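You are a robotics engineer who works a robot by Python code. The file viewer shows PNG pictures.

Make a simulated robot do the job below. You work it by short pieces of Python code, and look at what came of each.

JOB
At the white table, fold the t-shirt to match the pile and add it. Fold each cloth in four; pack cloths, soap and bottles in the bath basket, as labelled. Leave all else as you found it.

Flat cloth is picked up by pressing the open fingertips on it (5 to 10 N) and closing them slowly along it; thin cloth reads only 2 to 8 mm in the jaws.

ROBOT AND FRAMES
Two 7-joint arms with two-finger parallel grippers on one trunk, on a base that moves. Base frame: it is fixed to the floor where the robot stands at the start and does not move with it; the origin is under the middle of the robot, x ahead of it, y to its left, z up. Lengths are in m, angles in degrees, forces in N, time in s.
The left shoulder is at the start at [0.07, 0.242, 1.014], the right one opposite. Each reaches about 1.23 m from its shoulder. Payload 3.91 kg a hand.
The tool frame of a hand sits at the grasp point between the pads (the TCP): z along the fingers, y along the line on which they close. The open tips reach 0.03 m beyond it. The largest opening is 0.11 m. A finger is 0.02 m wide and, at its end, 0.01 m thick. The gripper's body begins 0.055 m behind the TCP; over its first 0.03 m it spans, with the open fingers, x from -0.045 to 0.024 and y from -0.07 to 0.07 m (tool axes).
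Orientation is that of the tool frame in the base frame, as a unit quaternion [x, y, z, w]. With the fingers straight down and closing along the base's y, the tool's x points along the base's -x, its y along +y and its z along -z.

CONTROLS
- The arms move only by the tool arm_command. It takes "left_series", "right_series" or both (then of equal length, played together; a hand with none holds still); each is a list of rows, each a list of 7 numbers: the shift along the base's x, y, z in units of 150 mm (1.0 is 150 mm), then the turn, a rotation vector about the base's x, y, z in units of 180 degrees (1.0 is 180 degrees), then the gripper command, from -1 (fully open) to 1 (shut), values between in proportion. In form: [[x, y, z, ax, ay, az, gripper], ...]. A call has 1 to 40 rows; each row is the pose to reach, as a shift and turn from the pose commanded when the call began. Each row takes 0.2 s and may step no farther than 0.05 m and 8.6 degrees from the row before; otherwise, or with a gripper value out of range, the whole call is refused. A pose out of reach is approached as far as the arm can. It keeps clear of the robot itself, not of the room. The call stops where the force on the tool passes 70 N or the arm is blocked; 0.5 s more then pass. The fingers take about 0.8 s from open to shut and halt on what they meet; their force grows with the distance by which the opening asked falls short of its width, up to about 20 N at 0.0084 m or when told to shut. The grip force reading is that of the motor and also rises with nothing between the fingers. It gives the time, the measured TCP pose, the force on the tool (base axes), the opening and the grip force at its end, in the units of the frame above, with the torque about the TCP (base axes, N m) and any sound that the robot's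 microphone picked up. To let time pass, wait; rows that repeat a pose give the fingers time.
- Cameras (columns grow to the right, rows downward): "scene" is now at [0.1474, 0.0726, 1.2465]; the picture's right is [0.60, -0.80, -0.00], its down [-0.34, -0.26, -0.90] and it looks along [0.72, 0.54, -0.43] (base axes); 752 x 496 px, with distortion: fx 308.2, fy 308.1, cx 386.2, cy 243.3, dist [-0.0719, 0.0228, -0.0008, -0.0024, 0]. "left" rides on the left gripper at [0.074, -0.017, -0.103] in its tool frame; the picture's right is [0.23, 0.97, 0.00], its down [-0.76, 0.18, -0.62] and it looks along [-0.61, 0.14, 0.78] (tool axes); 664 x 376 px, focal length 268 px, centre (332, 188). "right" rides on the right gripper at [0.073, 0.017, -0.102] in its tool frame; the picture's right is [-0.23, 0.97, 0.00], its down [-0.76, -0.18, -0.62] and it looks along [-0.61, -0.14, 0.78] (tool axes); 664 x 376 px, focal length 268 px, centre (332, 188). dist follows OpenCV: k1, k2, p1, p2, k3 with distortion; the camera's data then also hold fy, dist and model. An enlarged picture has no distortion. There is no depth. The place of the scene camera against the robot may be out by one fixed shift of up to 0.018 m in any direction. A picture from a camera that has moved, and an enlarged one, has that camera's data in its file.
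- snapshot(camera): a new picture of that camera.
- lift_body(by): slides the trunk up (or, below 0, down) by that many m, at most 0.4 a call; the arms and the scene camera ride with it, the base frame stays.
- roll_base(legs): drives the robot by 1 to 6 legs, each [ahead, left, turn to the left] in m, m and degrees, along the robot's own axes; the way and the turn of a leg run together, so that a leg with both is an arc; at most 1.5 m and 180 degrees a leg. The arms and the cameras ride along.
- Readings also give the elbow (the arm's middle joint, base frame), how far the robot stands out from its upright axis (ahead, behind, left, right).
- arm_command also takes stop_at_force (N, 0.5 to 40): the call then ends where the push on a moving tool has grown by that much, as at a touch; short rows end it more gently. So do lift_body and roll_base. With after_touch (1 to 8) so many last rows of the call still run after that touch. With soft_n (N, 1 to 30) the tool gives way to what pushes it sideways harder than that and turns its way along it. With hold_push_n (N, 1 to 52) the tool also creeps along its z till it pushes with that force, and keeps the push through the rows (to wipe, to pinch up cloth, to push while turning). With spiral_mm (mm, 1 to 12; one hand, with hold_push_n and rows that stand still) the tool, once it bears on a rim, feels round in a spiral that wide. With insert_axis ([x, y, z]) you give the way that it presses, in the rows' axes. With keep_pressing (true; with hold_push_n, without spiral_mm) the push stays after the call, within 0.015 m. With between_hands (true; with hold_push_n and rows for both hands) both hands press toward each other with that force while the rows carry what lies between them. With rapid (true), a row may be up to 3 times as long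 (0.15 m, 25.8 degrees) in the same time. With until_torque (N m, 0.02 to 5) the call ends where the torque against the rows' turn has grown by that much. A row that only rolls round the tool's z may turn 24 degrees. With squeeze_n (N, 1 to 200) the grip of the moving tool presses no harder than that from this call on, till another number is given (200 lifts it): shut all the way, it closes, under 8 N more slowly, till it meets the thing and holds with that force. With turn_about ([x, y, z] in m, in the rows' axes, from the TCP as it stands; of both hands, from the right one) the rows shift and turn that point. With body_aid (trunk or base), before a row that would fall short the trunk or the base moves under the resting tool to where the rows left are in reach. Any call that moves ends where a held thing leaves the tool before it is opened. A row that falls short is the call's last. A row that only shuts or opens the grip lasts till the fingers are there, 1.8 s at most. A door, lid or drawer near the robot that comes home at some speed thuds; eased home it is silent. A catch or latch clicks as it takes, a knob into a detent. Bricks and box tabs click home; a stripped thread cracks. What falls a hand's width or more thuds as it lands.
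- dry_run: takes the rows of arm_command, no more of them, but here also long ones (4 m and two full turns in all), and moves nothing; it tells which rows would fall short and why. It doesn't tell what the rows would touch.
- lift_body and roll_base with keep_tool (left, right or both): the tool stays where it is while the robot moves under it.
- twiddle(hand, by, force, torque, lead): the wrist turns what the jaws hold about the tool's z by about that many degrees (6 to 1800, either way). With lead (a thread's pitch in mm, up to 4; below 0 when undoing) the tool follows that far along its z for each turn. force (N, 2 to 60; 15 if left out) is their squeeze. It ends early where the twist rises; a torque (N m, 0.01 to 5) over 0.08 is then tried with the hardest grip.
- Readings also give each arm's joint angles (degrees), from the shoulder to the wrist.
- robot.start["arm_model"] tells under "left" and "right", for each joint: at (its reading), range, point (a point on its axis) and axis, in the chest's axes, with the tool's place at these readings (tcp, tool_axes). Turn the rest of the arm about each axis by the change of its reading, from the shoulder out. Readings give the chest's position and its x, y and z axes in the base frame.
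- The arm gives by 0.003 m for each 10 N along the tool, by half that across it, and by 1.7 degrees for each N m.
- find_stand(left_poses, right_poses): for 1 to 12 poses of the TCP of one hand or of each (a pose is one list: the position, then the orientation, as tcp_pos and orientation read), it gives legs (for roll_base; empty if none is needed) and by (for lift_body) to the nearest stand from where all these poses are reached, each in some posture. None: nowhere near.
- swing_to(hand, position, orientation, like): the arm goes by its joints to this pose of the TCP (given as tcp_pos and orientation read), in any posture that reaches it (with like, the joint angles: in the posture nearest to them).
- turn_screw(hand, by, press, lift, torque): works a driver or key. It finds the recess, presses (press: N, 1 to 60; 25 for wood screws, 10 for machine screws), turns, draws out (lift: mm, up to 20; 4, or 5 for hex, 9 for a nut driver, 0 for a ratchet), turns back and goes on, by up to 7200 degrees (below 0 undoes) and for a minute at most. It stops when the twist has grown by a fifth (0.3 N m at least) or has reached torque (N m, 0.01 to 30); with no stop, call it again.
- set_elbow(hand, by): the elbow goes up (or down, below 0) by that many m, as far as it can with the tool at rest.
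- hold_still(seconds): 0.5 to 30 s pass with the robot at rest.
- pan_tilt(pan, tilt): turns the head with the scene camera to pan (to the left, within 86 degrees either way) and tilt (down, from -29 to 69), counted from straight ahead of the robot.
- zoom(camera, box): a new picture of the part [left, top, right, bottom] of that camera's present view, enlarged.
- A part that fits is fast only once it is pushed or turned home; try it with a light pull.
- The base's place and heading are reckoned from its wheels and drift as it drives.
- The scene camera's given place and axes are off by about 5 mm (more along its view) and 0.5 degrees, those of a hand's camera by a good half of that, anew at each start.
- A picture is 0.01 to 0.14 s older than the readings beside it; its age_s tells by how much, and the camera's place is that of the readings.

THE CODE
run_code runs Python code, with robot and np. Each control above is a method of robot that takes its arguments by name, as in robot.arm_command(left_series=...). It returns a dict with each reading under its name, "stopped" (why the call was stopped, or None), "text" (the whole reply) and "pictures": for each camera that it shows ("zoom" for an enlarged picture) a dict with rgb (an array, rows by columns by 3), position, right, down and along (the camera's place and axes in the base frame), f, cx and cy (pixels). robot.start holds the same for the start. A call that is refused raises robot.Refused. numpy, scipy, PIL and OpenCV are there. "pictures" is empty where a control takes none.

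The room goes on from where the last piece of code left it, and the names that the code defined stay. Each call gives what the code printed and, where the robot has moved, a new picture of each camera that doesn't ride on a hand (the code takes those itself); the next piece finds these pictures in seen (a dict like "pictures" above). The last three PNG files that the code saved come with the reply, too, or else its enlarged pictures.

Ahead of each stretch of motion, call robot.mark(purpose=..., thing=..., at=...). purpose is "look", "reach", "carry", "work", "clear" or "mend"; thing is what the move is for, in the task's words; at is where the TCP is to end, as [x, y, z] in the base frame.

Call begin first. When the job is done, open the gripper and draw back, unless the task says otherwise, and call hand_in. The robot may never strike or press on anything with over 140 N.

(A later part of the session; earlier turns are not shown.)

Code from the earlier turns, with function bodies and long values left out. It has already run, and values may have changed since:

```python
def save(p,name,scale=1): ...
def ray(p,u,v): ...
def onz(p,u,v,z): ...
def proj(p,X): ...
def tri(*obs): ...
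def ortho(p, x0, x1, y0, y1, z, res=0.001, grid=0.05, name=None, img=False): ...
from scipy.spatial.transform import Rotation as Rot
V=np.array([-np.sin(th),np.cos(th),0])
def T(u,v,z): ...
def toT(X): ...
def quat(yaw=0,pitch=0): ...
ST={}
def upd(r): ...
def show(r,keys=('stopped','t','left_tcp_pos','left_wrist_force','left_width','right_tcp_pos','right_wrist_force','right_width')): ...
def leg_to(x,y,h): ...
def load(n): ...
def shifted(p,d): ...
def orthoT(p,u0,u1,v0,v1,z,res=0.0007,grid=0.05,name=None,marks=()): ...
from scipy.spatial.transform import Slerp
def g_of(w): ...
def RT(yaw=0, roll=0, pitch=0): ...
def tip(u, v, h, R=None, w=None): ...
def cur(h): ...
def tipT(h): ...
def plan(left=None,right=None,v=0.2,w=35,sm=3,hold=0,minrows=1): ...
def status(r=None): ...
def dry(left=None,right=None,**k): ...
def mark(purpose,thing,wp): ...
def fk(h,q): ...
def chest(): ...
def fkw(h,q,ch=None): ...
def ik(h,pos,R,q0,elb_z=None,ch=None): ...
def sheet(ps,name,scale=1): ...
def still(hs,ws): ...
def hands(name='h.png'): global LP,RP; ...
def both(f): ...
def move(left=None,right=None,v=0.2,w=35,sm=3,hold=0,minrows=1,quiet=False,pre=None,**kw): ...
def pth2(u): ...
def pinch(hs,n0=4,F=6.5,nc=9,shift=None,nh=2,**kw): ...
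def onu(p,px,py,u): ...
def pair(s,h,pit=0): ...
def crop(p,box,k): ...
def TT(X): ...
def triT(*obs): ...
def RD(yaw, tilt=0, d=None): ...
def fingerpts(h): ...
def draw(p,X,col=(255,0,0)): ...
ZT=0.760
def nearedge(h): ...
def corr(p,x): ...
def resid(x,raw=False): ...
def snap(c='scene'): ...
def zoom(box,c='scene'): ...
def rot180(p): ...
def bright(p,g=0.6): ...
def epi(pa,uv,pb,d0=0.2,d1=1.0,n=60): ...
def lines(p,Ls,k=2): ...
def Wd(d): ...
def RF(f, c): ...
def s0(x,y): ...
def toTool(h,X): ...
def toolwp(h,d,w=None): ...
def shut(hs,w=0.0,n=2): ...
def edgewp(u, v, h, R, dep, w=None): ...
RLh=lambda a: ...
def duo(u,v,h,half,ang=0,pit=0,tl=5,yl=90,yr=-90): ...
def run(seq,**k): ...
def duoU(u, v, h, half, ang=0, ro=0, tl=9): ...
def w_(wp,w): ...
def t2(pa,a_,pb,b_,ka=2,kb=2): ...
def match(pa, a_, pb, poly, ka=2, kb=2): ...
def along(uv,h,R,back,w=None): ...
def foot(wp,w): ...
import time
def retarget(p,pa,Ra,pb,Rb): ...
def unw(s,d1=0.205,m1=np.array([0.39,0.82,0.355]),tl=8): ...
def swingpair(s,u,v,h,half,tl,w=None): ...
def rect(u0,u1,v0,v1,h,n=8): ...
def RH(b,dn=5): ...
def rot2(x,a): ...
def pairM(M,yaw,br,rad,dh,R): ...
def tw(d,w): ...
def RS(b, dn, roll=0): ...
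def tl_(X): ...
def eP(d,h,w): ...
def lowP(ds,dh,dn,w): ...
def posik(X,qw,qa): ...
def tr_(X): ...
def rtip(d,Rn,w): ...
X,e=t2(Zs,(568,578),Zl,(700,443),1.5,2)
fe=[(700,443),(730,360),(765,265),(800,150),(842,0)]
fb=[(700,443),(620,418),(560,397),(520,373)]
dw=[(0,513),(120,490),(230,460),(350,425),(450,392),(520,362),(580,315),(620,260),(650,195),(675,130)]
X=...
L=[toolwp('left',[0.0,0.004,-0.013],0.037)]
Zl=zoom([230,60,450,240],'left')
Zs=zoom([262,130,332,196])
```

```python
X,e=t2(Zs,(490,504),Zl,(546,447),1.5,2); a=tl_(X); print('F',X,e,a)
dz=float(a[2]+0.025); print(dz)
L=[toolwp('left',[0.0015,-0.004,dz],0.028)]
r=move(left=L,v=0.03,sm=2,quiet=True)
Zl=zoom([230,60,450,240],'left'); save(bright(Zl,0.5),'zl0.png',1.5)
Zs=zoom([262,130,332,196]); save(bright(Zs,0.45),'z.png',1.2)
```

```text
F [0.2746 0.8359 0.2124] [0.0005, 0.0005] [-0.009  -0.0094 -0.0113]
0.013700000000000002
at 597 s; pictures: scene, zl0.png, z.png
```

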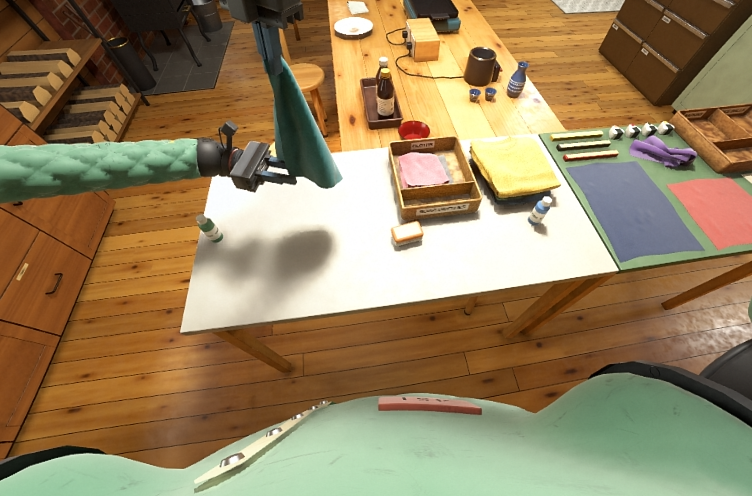

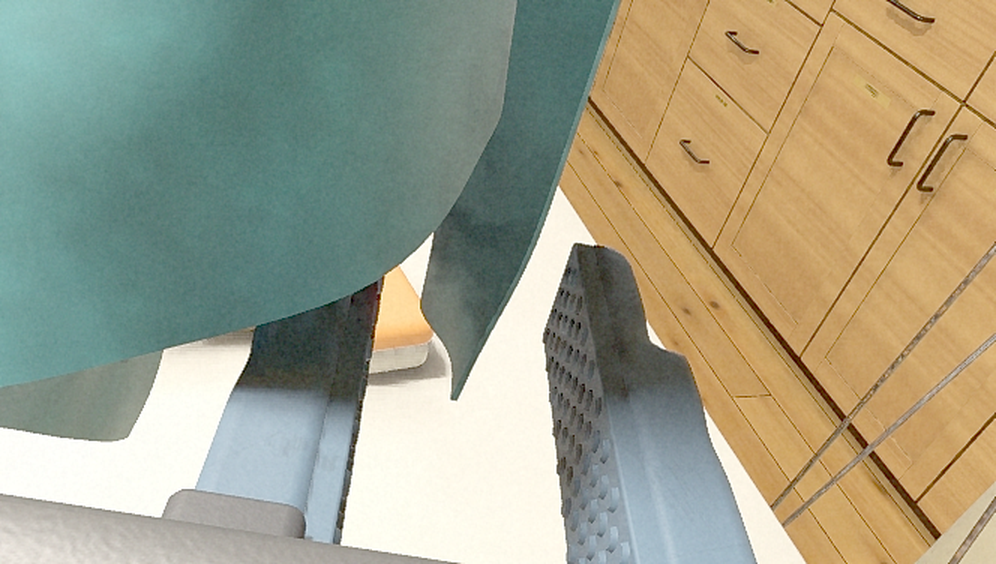

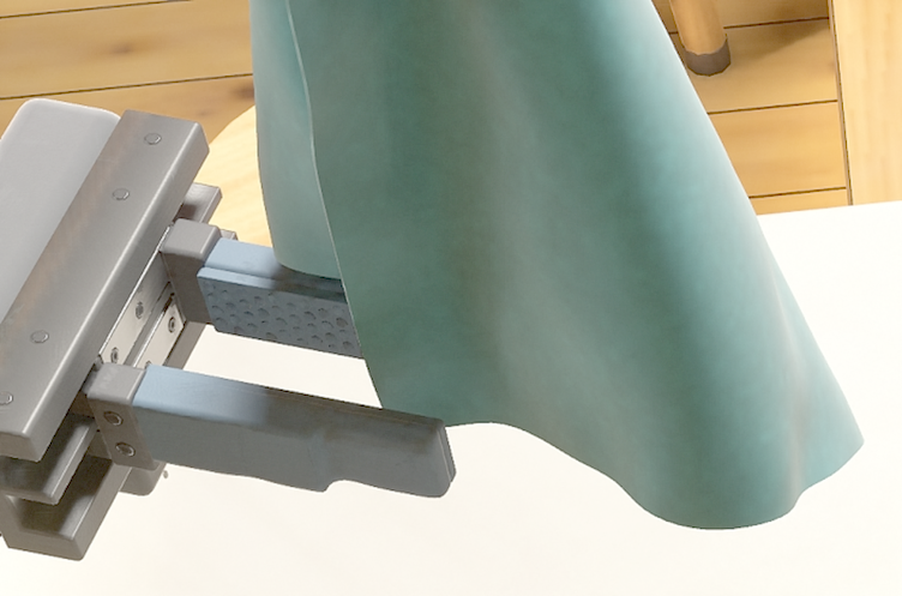

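```python
r=shut(['left'],0.0,2)
def tealpair(u,v,h,half,pit,dn,roll,off=(0,0)):
    Pp=Rot.from_rotvec(-V*np.radians(pit))
    return tip(u,v+half,h,Pp*RD(90,5,(0,-1))), tip(u+off[0],v-half,h+off[1],RS(90,dn,roll))
end=tealpair(0.40,0.83,0.30,0.111,0,42,60,(0,0.004))
pl,Rl=cur('left');pr,Rr=cur('right')
sl=Slerp([0,1],Rot.concatenate([Rl,end[0][1]])); sr=Slerp([0,1],Rot.concatenate([Rr,end[1][1]]))
seq=[]
for s,thd,mid,rad in[(0.25,68,(0.29,0.815,0.34),0.107),(0.5,45,(0.325,0.822,0.34),0.105),(0.75,22,(0.365,0.828,0.33),0.107)]:
    a=np.radians(thd)
    seq.append((tip(mid[0],mid[1]+rad*np.cos(a),mid[2]-rad*np.sin(a),sl(s)),tip(mid[0],mid[1]-rad*np.cos(a),mid[2]+rad*np.sin(a),sr(s))))
seq.append(end)
dry([a for a,b in seq],[b for a,b in seq],v=0.12,w=30)
Zl=zoom([230,60,450,240],'left'); save(bright(Zl,0.5),'zl0.png',1.5)
```

```text
left tip [0.2612 0.813  0.2215] F [-0.6, 0.1, -0.5] w 0.0018 gf 20.2 q [82.6, 52.0, -113.8, 100.6, 1.8, 57.2, -120.8] elb [0.02 1.34 1.25]
right tip [0.2698 0.7994 0.4493] F [-0.1, 1.8, 1.7] w 0.0022 gf 19.7 q [138.2, 8.4, -132.6, 106.7, -40.4, 49.8, 97.1] elb [0.04 0.4  1.7 ]
16 rows: every row is in reach
at 598 s; pictures: scene, zl0.png
```

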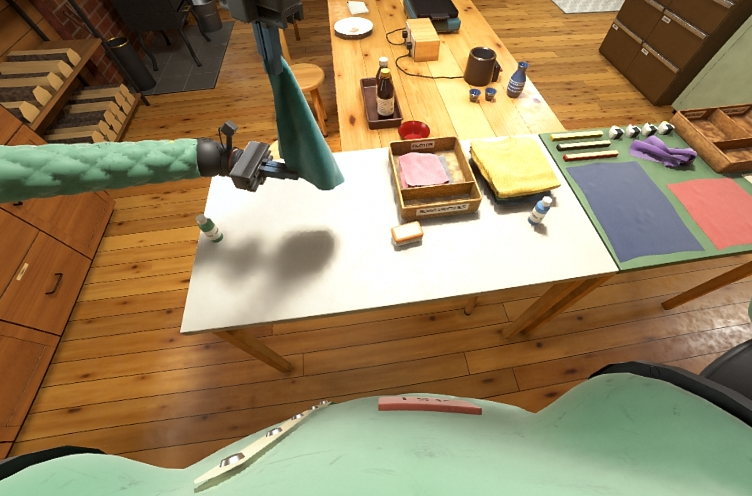

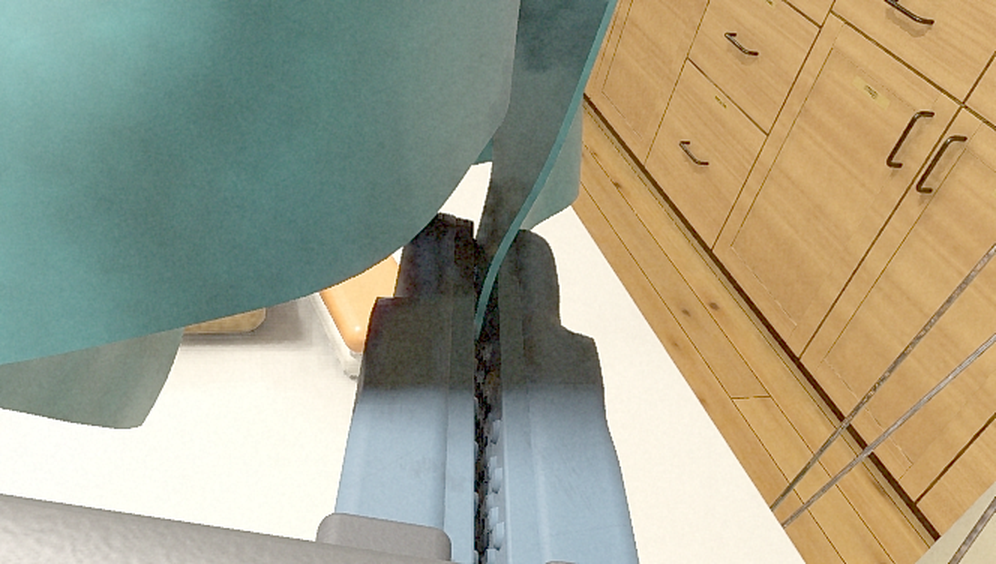

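```python
mark('work','teal cloth',seq[-1][0])
r=run(seq,v=0.12,w=30)
time.sleep(1.5)
hands('h.png')
Zs=zoom([215,70,395,230]); save(bright(Zs,0.55),'z.png',1.5)
```

```text
left tip [0.3998 0.9412 0.3   ] F [0.0, -0.5, -0.8] w 0.0018 gf 20.4 q [112.7, 44.6, -123.7, 101.0, -73.9, 66.7, -41.5] elb [0.05 1.29 1.45]
right tip [0.3993 0.7188 0.3038] F [0.8, 2.4, 3.2] w 0.0022 gf 20.3 q [107.1, 32.9, -123.6, 99.0, -29.4, 30.0, 82.9] elb [0.12 0.18 1.43]
at 604 s; pictures: scene, h.png, z.png
```

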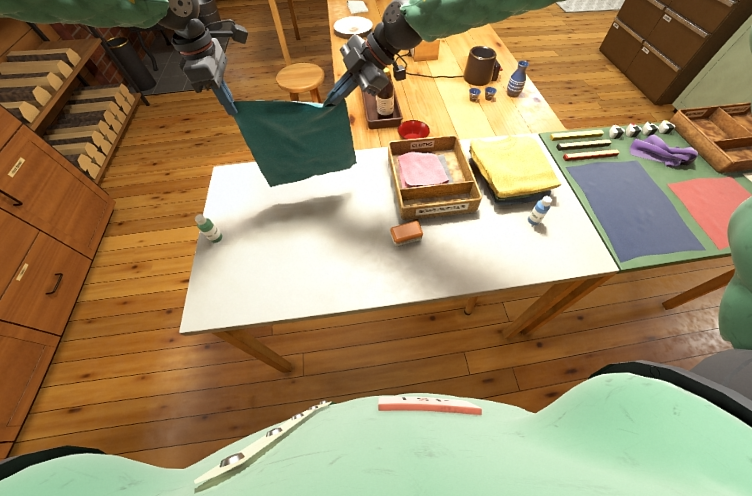

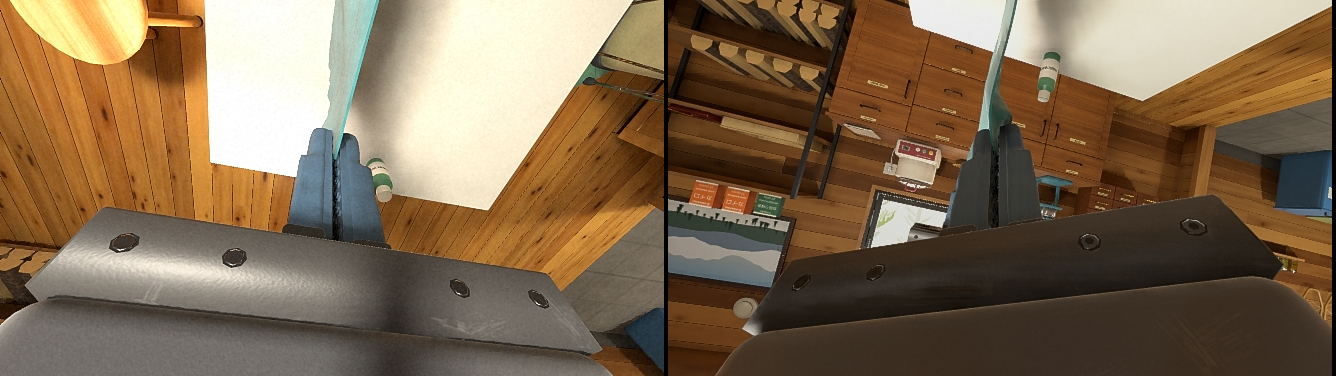

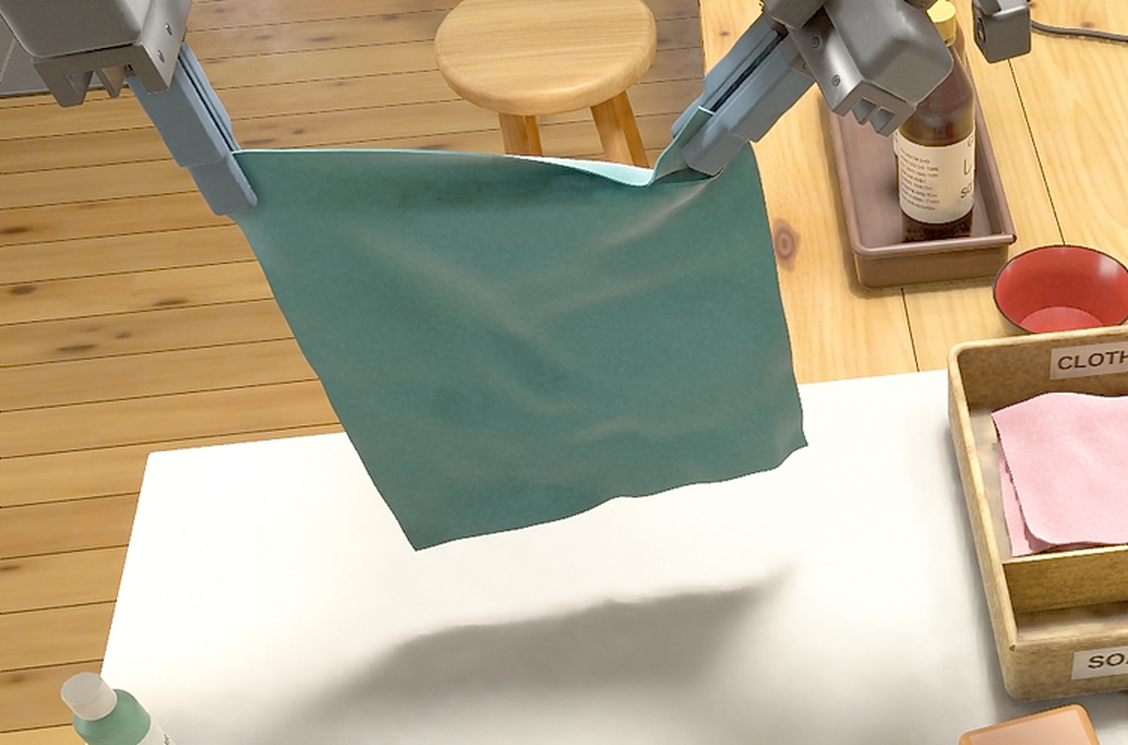

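```python
for a in[(416,550),(807,445),(620,497),(235,153),(752,145)]:
    print(a,onu(Zs,a[0]/1.5,a[1]/1.5,0.40),onu(Zs,a[0]/1.5,a[1]/1.5,0.41))
print(Zs['rgb'].shape)
seq=[tealpair(0.397,0.83,0.268,0.111,0,42,58,(0,0.006)),
     tealpair(0.363,0.83,0.243,0.111,3,42,55,(0,0.006)),
     tealpair(0.26,0.83,0.147,0.1115,10,44,42,(-0.002,0.005)),
     tealpair(0.17,0.83,0.060,0.112,18,47,22,(-0.004,0.004)),
     tealpair(0.116,0.83,0.012,0.1125,24,50,4,(-0.005,0.003))]
dry([a for a,b in seq],[b for a,b in seq],v=0.1,w=30)
```

```text
(416, 550) [0.4   0.939 0.05 ] [0.41  0.943 0.039]
(807, 445) [0.4   0.68  0.104] [0.41  0.68  0.094]
(620, 497) [0.4   0.802 0.077] [0.41  0.804 0.067]
(235, 153) [0.4   0.933 0.326] [0.41  0.936 0.32 ]
(752, 145) [0.4   0.689 0.306] [0.41  0.689 0.299]
(497, 752, 3)
24 rows: every row is in reach
at 605 s; pictures: scene
```

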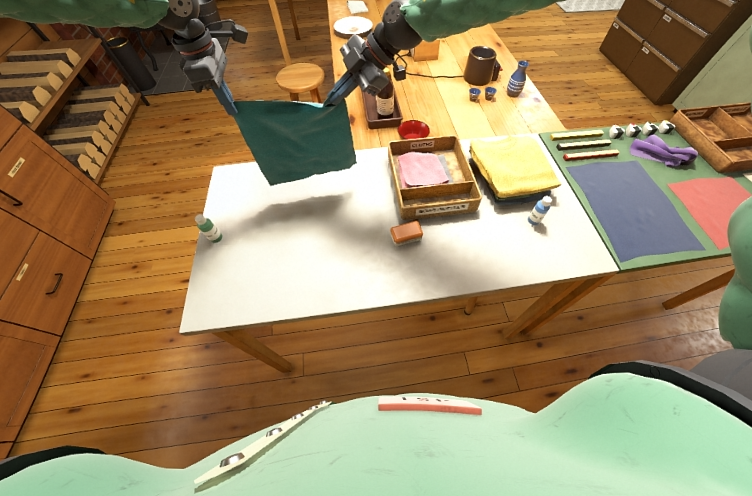

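```python
mark('work','teal cloth',seq[-1][0])
r=run(seq,v=[0.1,0.1,0.11,0.11,0.08],w=30)
hands('h.png')
Zs=zoom([215,170,395,310]); save(bright(Zs,0.7),'z.png',1.5)
```

```text
left tip [0.1156 0.9421 0.0117] F [-0.3, -0.3, -0.6] w 0.0018 gf 20.2 q [74.6, 60.8, -122.2, 133.0, -157.5, 59.6, 6.4] elb [-0.05  1.39  1.21]
right tip [0.1109 0.717  0.0154] F [1.2, 3.4, 2.7] w 0.0022 gf 20.5 q [96.2, 22.8, -147.0, 120.8, -16.0, -12.4, 3.9] elb [0.17 0.26 1.33]
at 610 s; pictures: scene, h.png, z.png
```

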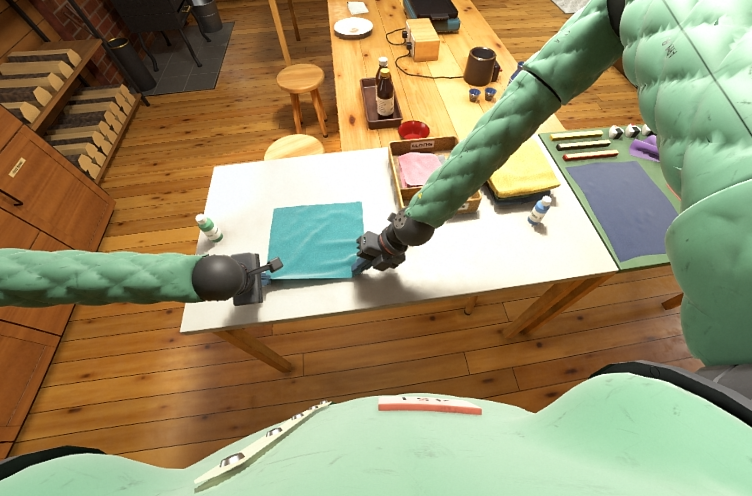

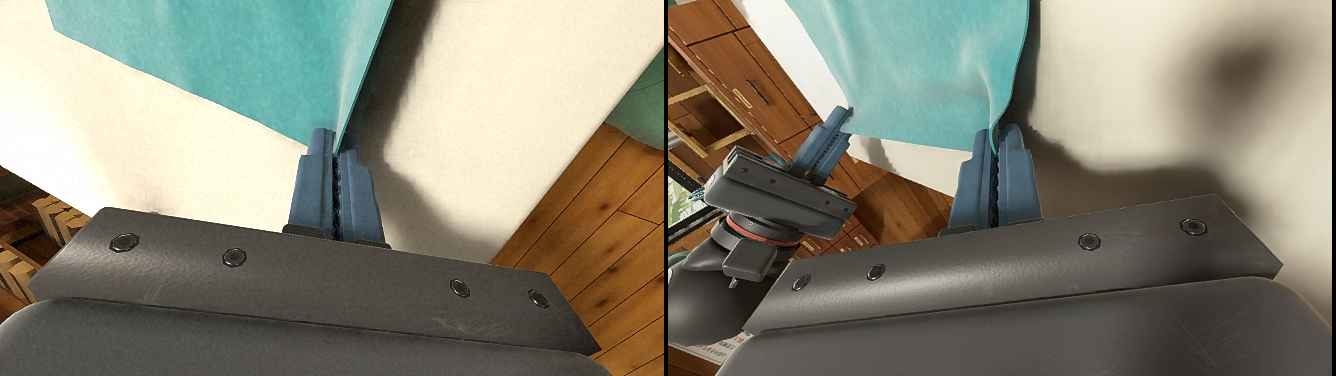

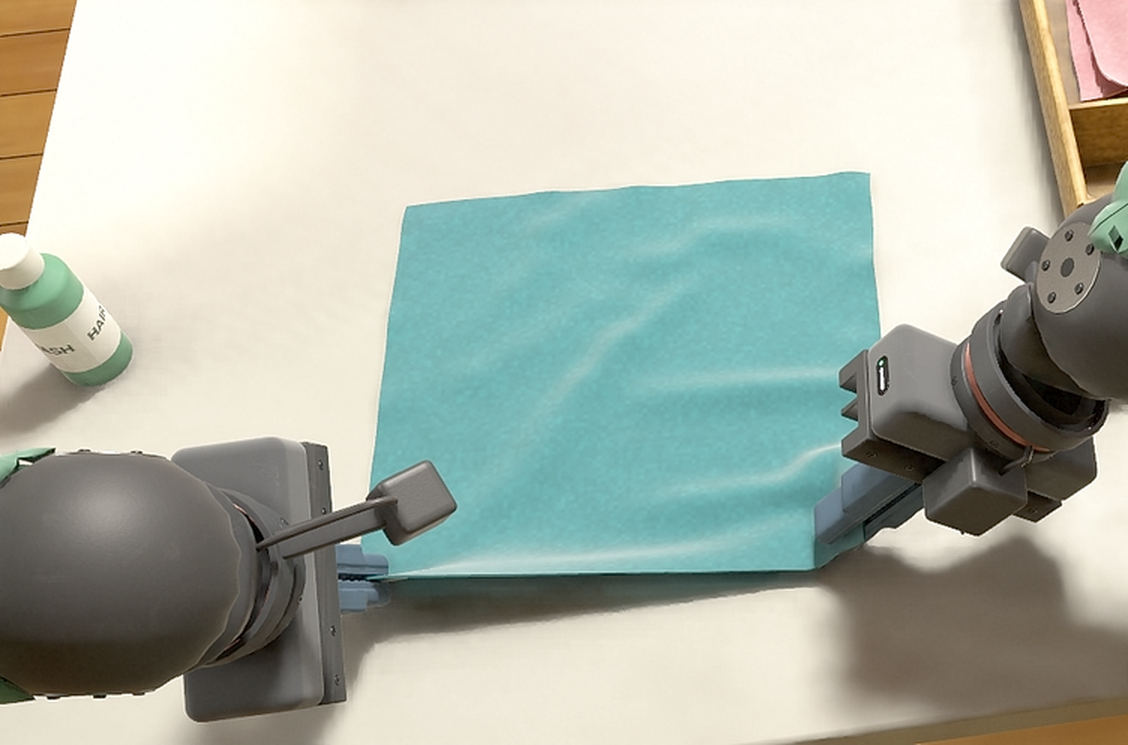

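```python
for a in[(405,207),(868,173),(640,187),(372,480),(882,335)]:
    print(a,TT(onz(Zs,a[0]/1.5,a[1]/1.5,ZT+0.002)))
im=orthoT(Zs,0.05,0.42,0.62,1.02,ZT+0.002,res=0.0005,name='o.png')
```

```text
(405, 207) [0.3572 0.9435 0.002 ]
(868, 173) [0.3436 0.6801 0.002 ]
(640, 187) [0.3523 0.8104 0.002 ]
(372, 480) [0.1797 0.9503 0.002 ]
(882, 335) [0.231  0.6832 0.002 ]
at 610 s; pictures: o.png
```

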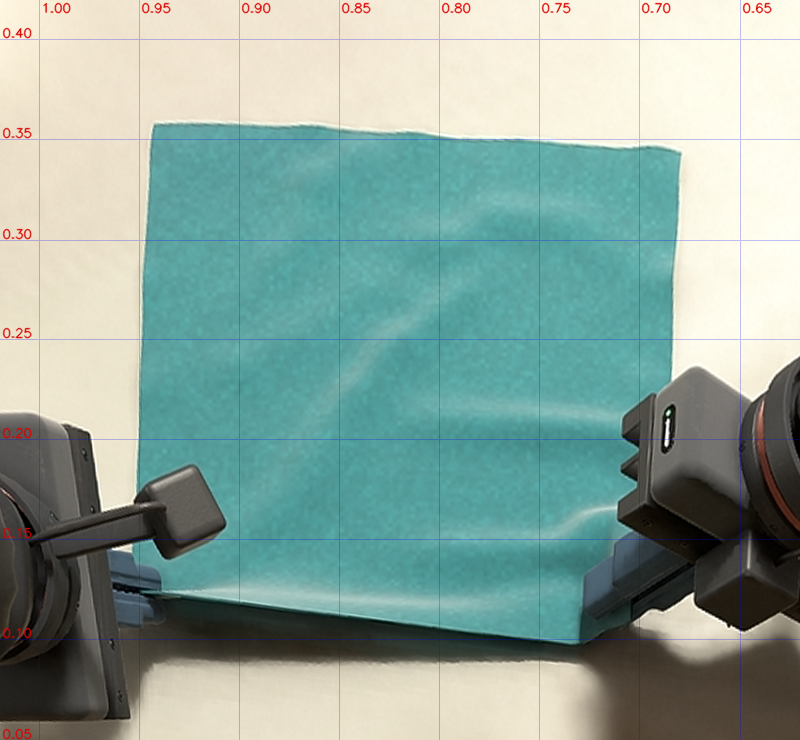

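```python
RR0=RS(90,50,4)
Lp=lambda u,h,pit,w: w_(duo(u,0.83,h,0.1125,0,pit)[0],w)
mid=duo(0.218,0.816,0.05,0.1125,-2.8)
sr=Slerp([0,1],Rot.concatenate([RR0,mid[1][1]]))
seq=[(Lp(0.115,0.012,24,0.0),tip(0.101,0.717,0.0145,RR0,0.0))]
seq2=[(Lp(0.104,0.023,24,0.02),along((0.101,0.717),0.0145,RR0,0.016,0.018)),
      (Lp(0.096,0.053,18,0.025),along((0.101,0.717),0.0145,RR0,0.048,0.022)),
      (Lp(0.14,0.075,9,0.035),tip(0.14,0.69,0.08,sr(0.45),0.035)),
      (w_(mid[0],0.045),w_(mid[1],0.045))]
allq=seq+seq2+[swingpair(0.5,0.25,0.82,0.08,0.1,9),swingpair(1.0,0.24,0.82,0.04,0.05,9)]
dry([a for a,b in allq],[b for a,b in allq],v=0.12,w=35)
q=np.array(ST['right_joint angles'])
for a,b in allq:
    o=ik('right',b[0],b[1],q);q=o[0];print(o)
```

```text
32 rows: every row is in reach
(array([  96.,   22., -147.,  121.,  -15.,  -13.,    3.]), 0.0, 0.0, array([0.18, 0.26, 1.33]))
(array([  97.,   24., -147.,  122.,  -12.,  -12.,   -0.]), 0.0, 0.0, array([0.17, 0.25, 1.34]))
(array([  99.,   28., -147.,  125.,   -5.,  -11.,   -9.]), 0.0, 0.0, array([0.16, 0.22, 1.35]))
(array([ 108.,   19., -147.,  120.,  -85.,   13.,   44.]), 0.0, 0.0, array([0.17, 0.3 , 1.44]))
(array([ 108.,    7., -147.,  111.,  -90.,   28.,    8.]), 0.0, 0.0, array([0.19, 0.41, 1.45]))
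(array([ 103.,    9., -137.,   93.,  -64.,   42.,   19.]), 0.0, 0.0, array([0.2 , 0.39, 1.4 ]))
(array([ 103.,   -6., -144.,   87.,  -51.,   41.,   63.]), 0.0, 0.0, array([0.2 , 0.53, 1.4 ]))
at 610 s; pictures: scene
```

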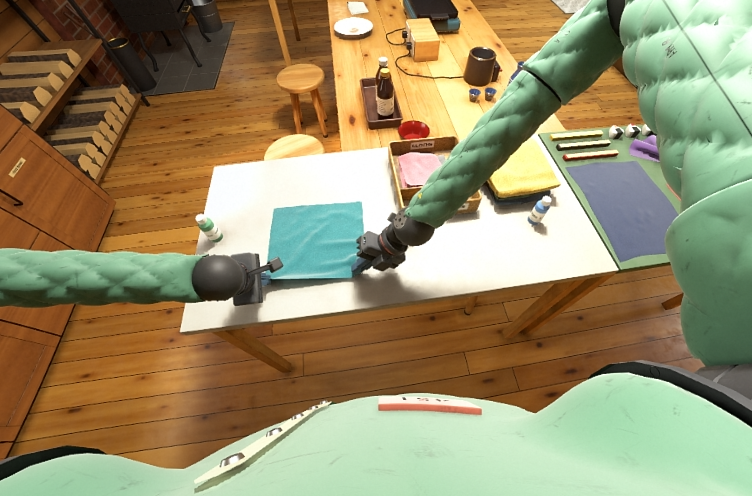

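```python
r=run(seq,v=0.04,sm=2,quiet=True)
mark('reach','teal cloth',seq2[-1][0])
r=run(seq2,v=[0.05,0.08,0.12,0.12],w=38,pre={'left':0.02,'right':0.018})
LP=snap('left');RP=snap('right')
Zs=zoom([235,180,395,310]); 
a=orthoT(Zs,0.05,0.42,0.62,1.02,ZT+0.002,res=0.0007);b=orthoT(LP,0.05,0.42,0.62,1.02,ZT+0.002,res=0.0007);c_=orthoT(RP,0.05,0.42,0.62,1.02,ZT+0.002,res=0.0007)
sheet([a,b,c_],'o.png')
```

```text
left tip [0.2231 0.9303 0.0495] F [-0.2, -0.2, -0.5] w 0.0439 gf 0.0 q [87.2, 52.1, -119.7, 116.6, -105.5, 57.7, -24.2] elb [0.03 1.35 1.27]
right tip [0.2127 0.706  0.05  ] F [-0.1, 1.2, 1.4] w 0.045 gf 0.0 q [108.3, 7.3, -146.6, 112.0, 87.3, -28.6, -170.0] elb [0.19 0.4  1.45]
at 617 s; pictures: scene, o.png
```

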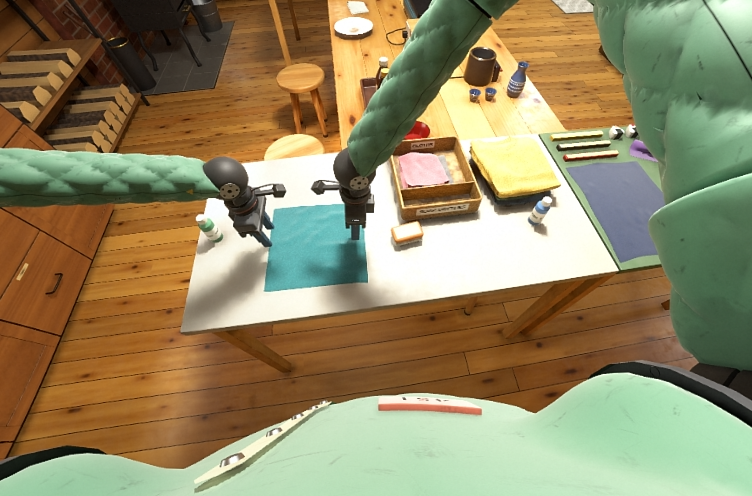

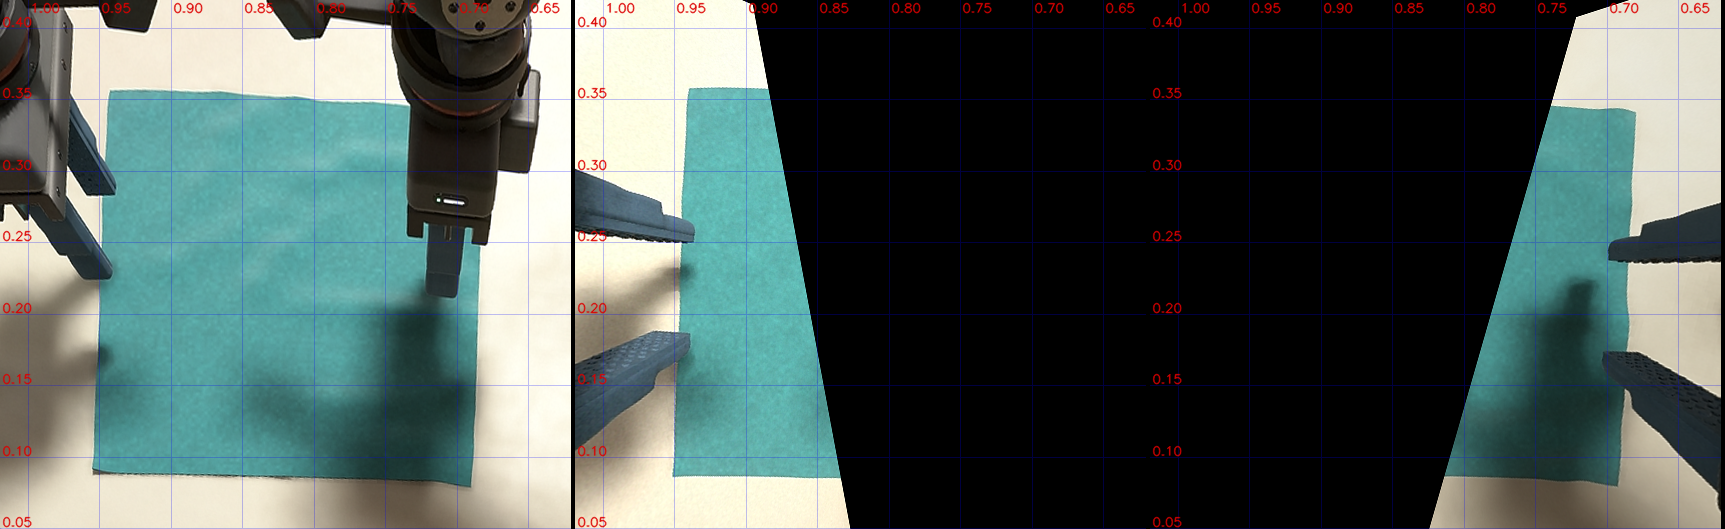

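```python
print([l for l in r['text'].split('\n') if 'allow' in l])
A0=-2.5; VC=0.8165; H1=0.1115
def dd(u,h,pit=0,half=H1,ang=A0,v=VC): return duo(u,v,h,half,ang,pit)
test=[dd(0.2168,0.013),dd(0.2168,0.002),dd(0.2,0.06,ang=-1),dd(0.15,0.16,ang=0),dd(0.155,0.13,ang=0),dd(0.188,0.108,-4,ang=0),dd(0.28,0.023,-18,ang=0),dd(0.305,0.007,-24,ang=0),dd(0.316,0.02,-24,ang=0),dd(0.322,0.05,-18,ang=0),
      swingpair(0.3,.29,VC,.07,.108,7),swingpair(0.6,.26,VC,.07,.098,9),swingpair(1.0,.245,VC,.04,.055,9)]
dry([a for a,b in test],[b for a,b in test],v=0.15,w=35)
```

```text
["left joints allow a turn about the tool's z of: [150.0, -200.0]", "right joints allow a turn about the tool's z of: [350.0, 0.0]"]
34 rows: right hand would fall short: row 11, 12, 13, 14, 15, 16, 17, 18, 19, 20, 21, 22, 23, 24 (row 11: joint 3, 7 at its end (1 is at the shoulder); short by 0.029 m and 3.0 degrees; another posture of the arm reaches the last pose; with body_aid the robot looks for a place from which the rows are in reach)
at 617 s; pictures: scene
```

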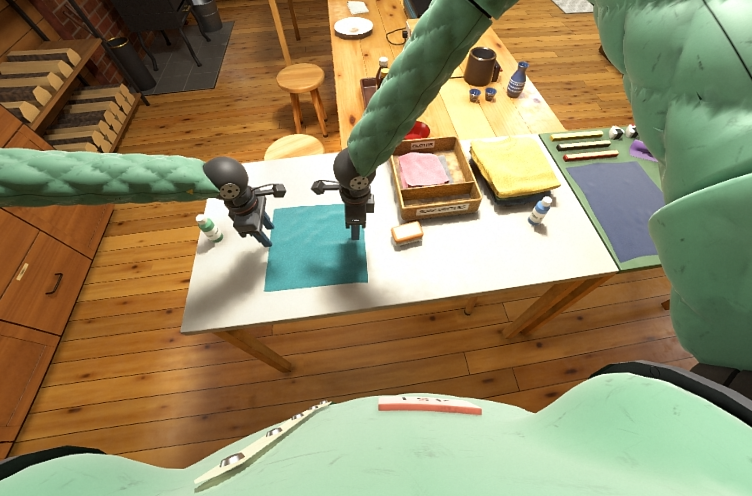

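```python
def dd(u,h,pit=0,half=H1,ang=A0,v=VC,yr=-270): return duo(u,v,h,half,ang,pit,5,90,yr)
def swp2(s,u,v,h,half,tl,w=None):
    br=np.radians(90+90*s); b=np.array([np.cos(br),np.sin(br)]); cc=np.array([u,v])
    l=cc+half*b; r_=cc-half*b
    return tip(l[0],l[1],h,RD(90-90*s,tl,-b),w),tip(r_[0],r_[1],h,RD(-270+90*s,tl,b),w)
test=[dd(0.2168,0.045,yr=-180),dd(0.2168,0.03),dd(0.2168,0.002),dd(0.2,0.06,ang=-1),dd(0.15,0.16,ang=0),dd(0.155,0.13,ang=0),dd(0.188,0.108,-4,ang=0),dd(0.28,0.023,-18,ang=0),dd(0.305,0.007,-24,ang=0),dd(0.316,0.02,-24,ang=0),dd(0.322,0.05,-18,ang=0),
      swp2(0.3,.29,VC,.07,.108,7),swp2(0.6,.26,VC,.07,.098,9),swp2(1.0,.245,VC,.04,.055,9),duoU(0.245,VC,0.2,0.055),duoU(0.428,0.55,0.22,0.055),duoU(0.428,0.53,0.15,0.055),duoU(0.428,0.40,0.05,0.055,0,20)]
def dry2(seq):
    s={}
    for h,k in(('left',0),('right',1)):
        p,R=cur(h); rows=[];prev=np.zeros(3)
        for x in seq:
            wp=x[k]; rv=(wp[1]*R.inv()).as_rotvec()
            n=np.linalg.norm(rv)
            if n>1e-6:
                alt=rv*(1-2*np.pi/n)
                if np.linalg.norm(alt-prev)<np.linalg.norm(rv-prev): rv=alt
            prev=rv
            rows.append([float(a) for a in (wp[0]-p)/0.15]+[float(a) for a in rv/np.pi]+[0.0])
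        s[h+'_series']=rows
    print(robot.dry_run(**s)['text'])
dry2(test)
```

```text
every row is in reach
at 617 s; pictures: scene
```

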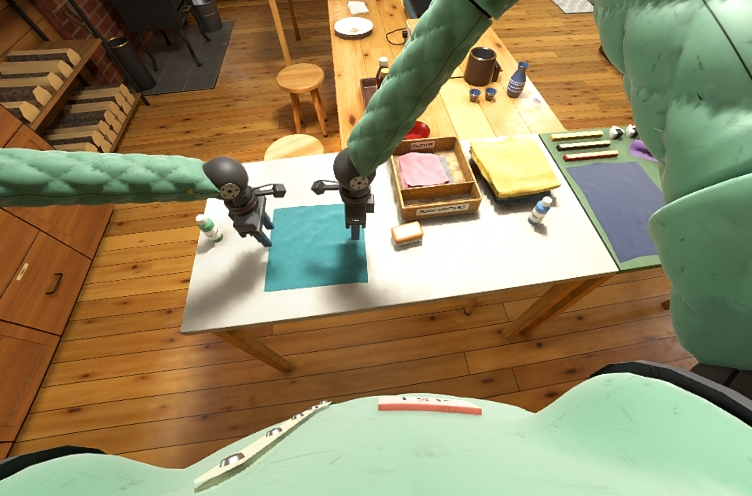

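```python
A0=-2.8; VC=0.8163; H1=0.1105
s1=[dd(0.2168,0.04,yr=-180),dd(0.2168,0.028,yr=-255)]
s2=[dd(0.2168,0.013)]
mark('reach','teal cloth',s2[-1][1])
r=run(s1,v=0.1,w=42,sm=1,quiet=True)
r=run(s2,v=0.05,w=35,sm=2)
LP=snap('left');RP=snap('right')
b=orthoT(LP,0.05,0.40,0.85,1.0,ZT+0.002,res=0.0005);c_=orthoT(RP,0.05,0.40,0.64,1.0,ZT+0.002,res=0.0005)
sheet([b,c_],'o.png')
```

```text
left tip [0.2217 0.9275 0.0122] F [0.0, 0.0, -1.0] w 0.0439 gf 0.1 q [84.5, 50.6, -120.5, 114.3, -108.0, 55.8, -23.3] elb [0.03 1.34 1.26]
right tip [0.2125 0.7053 0.0133] F [0.2, 1.0, 2.0] w 0.045 gf 0.2 q [79.5, 27.6, -113.7, 109.6, 69.7, -62.0, 0.9] elb [0.15 0.23 1.2 ]
at 623 s; pictures: scene, o.png
```

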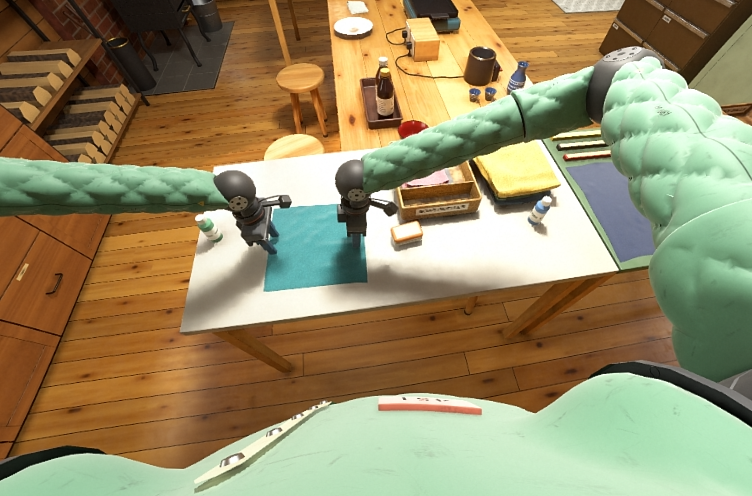

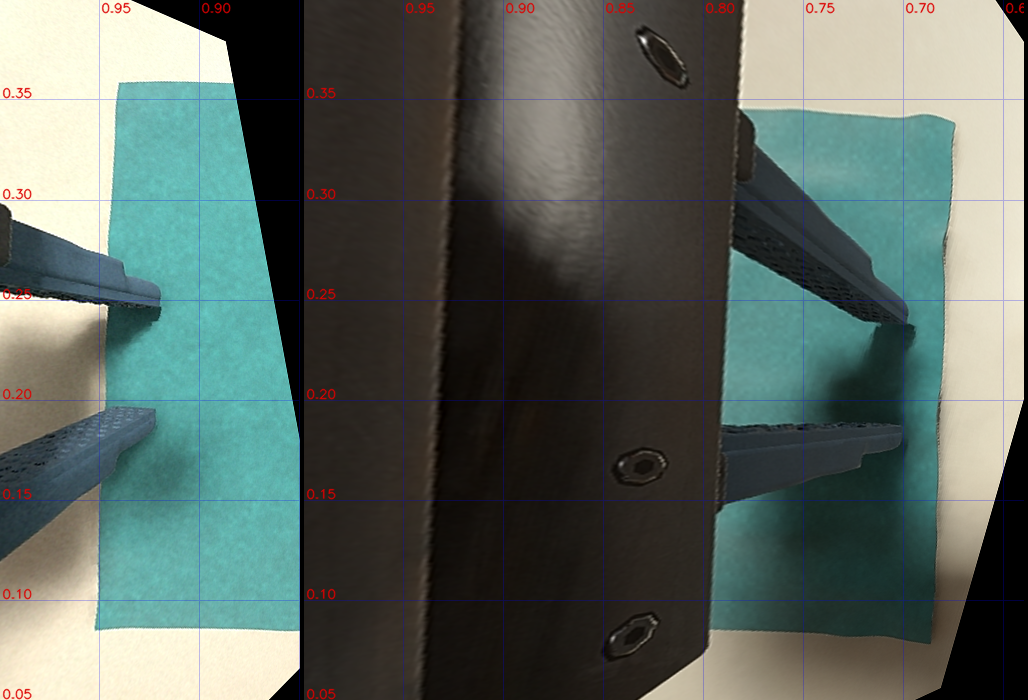

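```python
mark('work','teal cloth',cur('left')[0])
r=pinch(['left','right'],n0=4,F=6.5,nc=8)
Zl=zoom([240,40,440,220],'left');Zr=zoom([230,40,430,220],'right'); sheet([bright(Zl,0.6),bright(Zr,0.6)],'h.png')
Zs=zoom([245,185,395,305]); save(bright(Zs,0.6),'z.png',1.3)
```

```text
left tip [0.2221 0.9263 0.002 ] F [-0.1, -1.5, 5.5] w 0.0025 gf 17.8 q [83.4, 50.1, -120.3, 113.4, -108.4, 55.3, -23.6] elb [0.04 1.33 1.25]
right tip [0.2121 0.7064 0.0021] F [0.1, 0.9, 6.3] w 0.0 gf 15.4 q [78.6, 27.3, -113.8, 108.7, 68.9, -61.6, 0.7] elb [0.15 0.24 1.2 ]
at 627 s; pictures: scene, h.png, z.png
```

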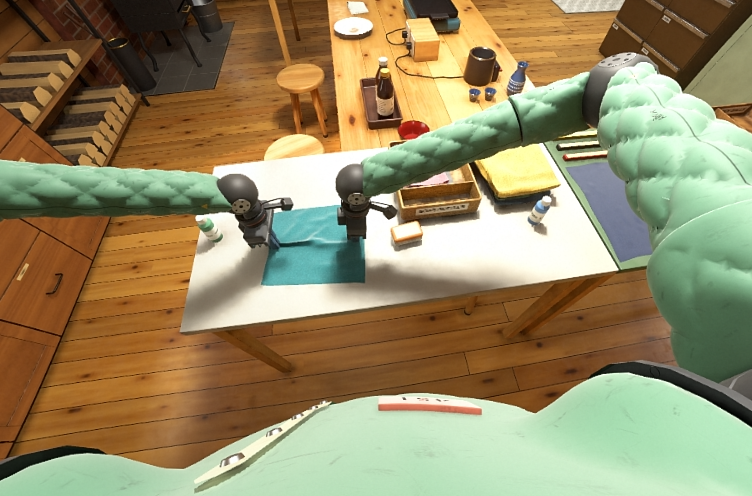

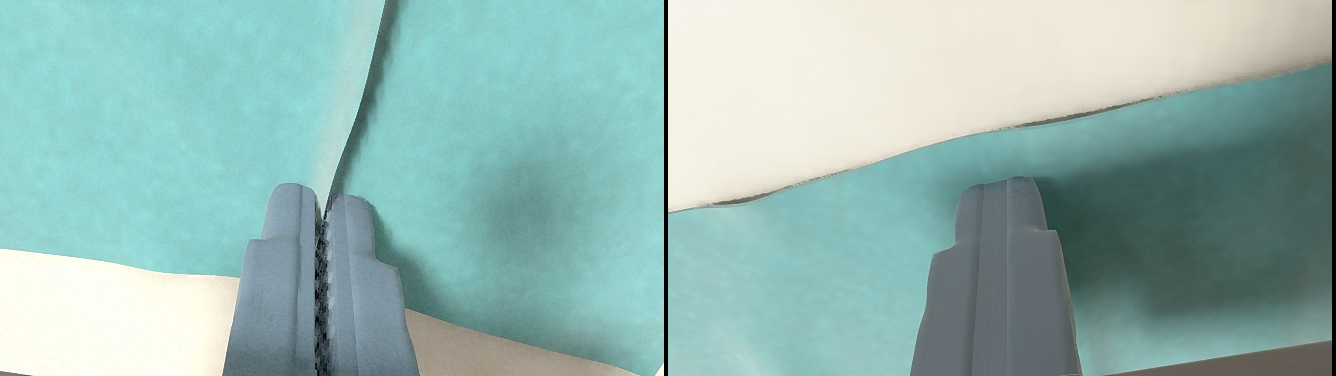

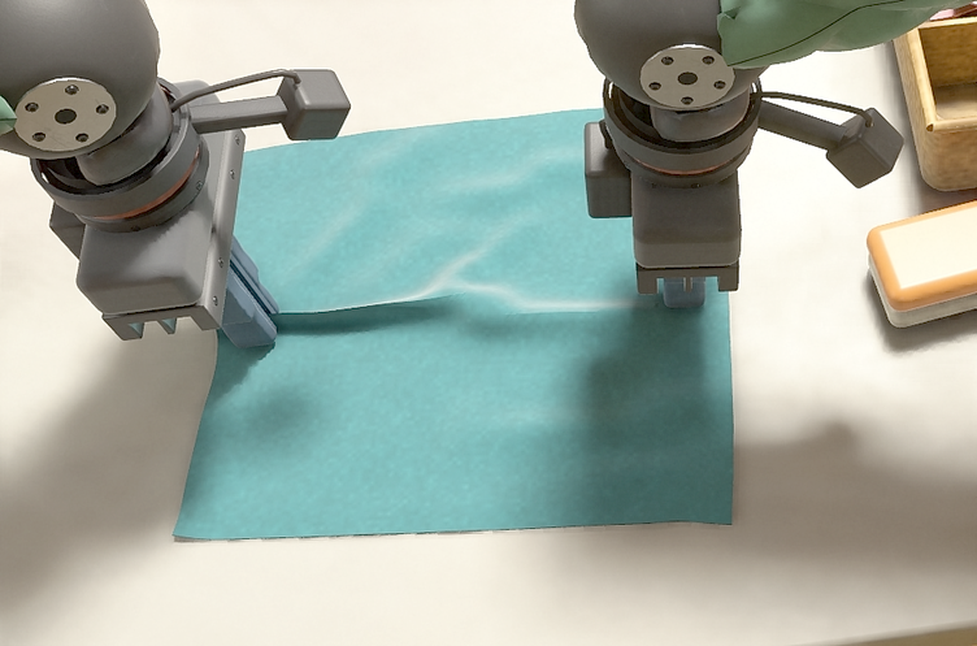

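```python
Rr_=[w_(dd(0.2168,0.011)[1],0.0),w_(dd(0.2168,0.014)[1],0.048)]
mark('mend','teal cloth',Rr_[-1])
r=move(right=Rr_,v=0.04,sm=2,hold=1)
RP=snap('right'); LP=snap('left')
b=orthoT(LP,0.05,0.40,0.85,1.0,ZT+0.002,res=0.0005);c_=orthoT(RP,0.05,0.40,0.64,0.82,ZT+0.002,res=0.0005)
Zs=zoom([245,185,395,305]); a=orthoT(Zs,0.05,0.40,0.64,1.0,ZT+0.002,res=0.0005)
sheet([b,a,c_],'o.png')
Zr=zoom([230,40,430,220],'right'); save(bright(Zr,0.6),'zr.png',1.5)
```

```text
left tip [0.2222 0.9264 0.002 ] F [-0.5, -1.3, 5.5] w 0.0025 gf 17.9 q [83.4, 50.2, -120.3, 113.4, -108.3, 55.2, -23.7] elb [0.04 1.33 1.25]
right tip [0.212  0.7053 0.0121] F [0.5, 0.4, 1.7] w 0.0479 gf 0.1 q [79.2, 27.6, -113.4, 109.4, 69.6, -62.2, 0.3] elb [0.15 0.23 1.2 ]
at 628 s; pictures: scene, o.png, zr.png
```

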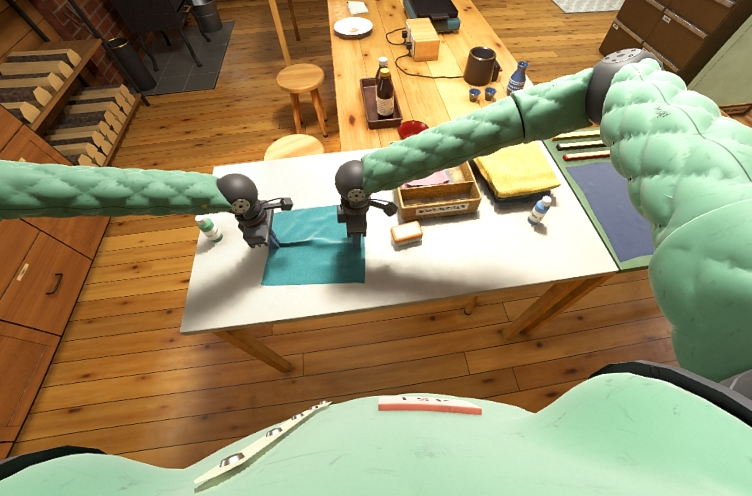

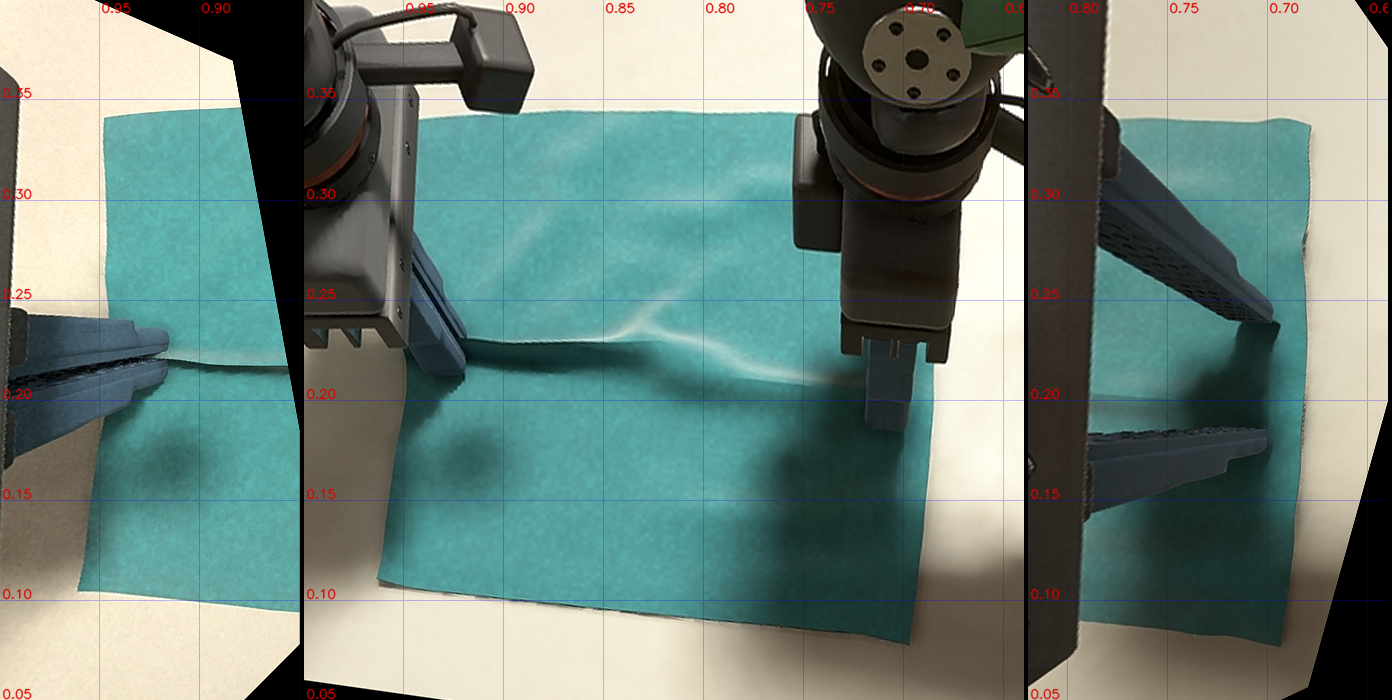

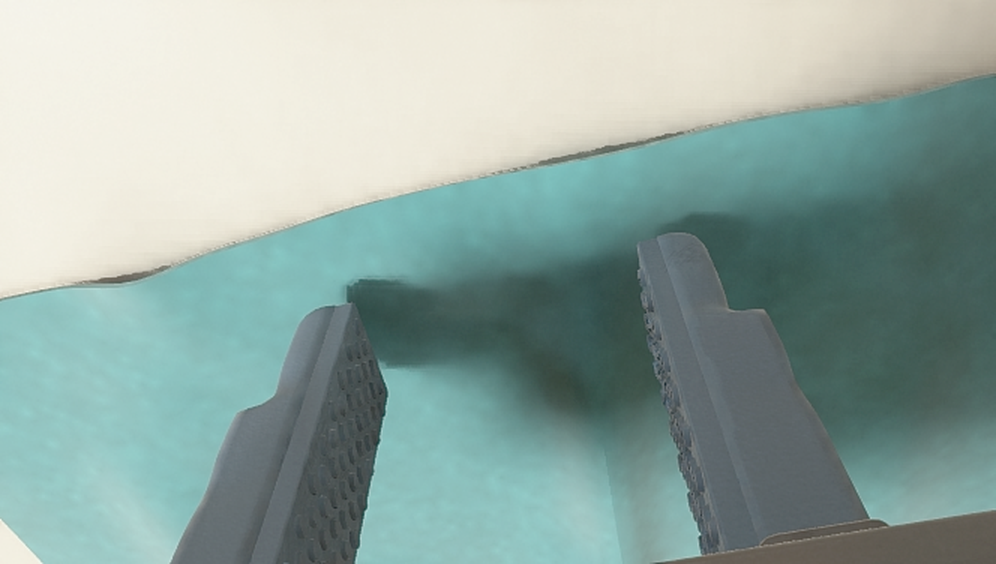

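```python
r=move(right=[w_(dd(0.2135,0.007)[1],0.051)],v=0.03,sm=1,quiet=True)
r=pinch(['right'],n0=4,F=10,nc=11)
Zr=zoom([230,40,430,220],'right'); save(bright(Zr,0.6),'zr.png',1.2)
RP=snap('right'); LP=snap('left')
b=orthoT(LP,0.05,0.40,0.85,1.0,ZT+0.002,res=0.0005);c_=orthoT(RP,0.05,0.40,0.64,0.82,ZT+0.002,res=0.0005)
Zs=zoom([245,185,395,305]); a=orthoT(Zs,0.05,0.40,0.64,1.0,ZT+0.002,res=0.0005)
sheet([b,a,c_],'o.png')
```

```text
left tip [0.2221 0.9263 0.002 ] F [-0.4, -1.4, 5.3] w 0.0025 gf 17.8 q [83.4, 50.1, -120.3, 113.3, -108.3, 55.2, -23.8] elb [0.04 1.33 1.25]
right tip [0.2092 0.7059 0.0021] F [-0.1, 0.5, 10.4] w 0.005 gf 5.2 q [78.2, 27.6, -113.5, 108.9, 69.0, -61.5, 0.0] elb [0.15 0.23 1.2 ]
at 640 s; pictures: scene, zr.png, o.png
```

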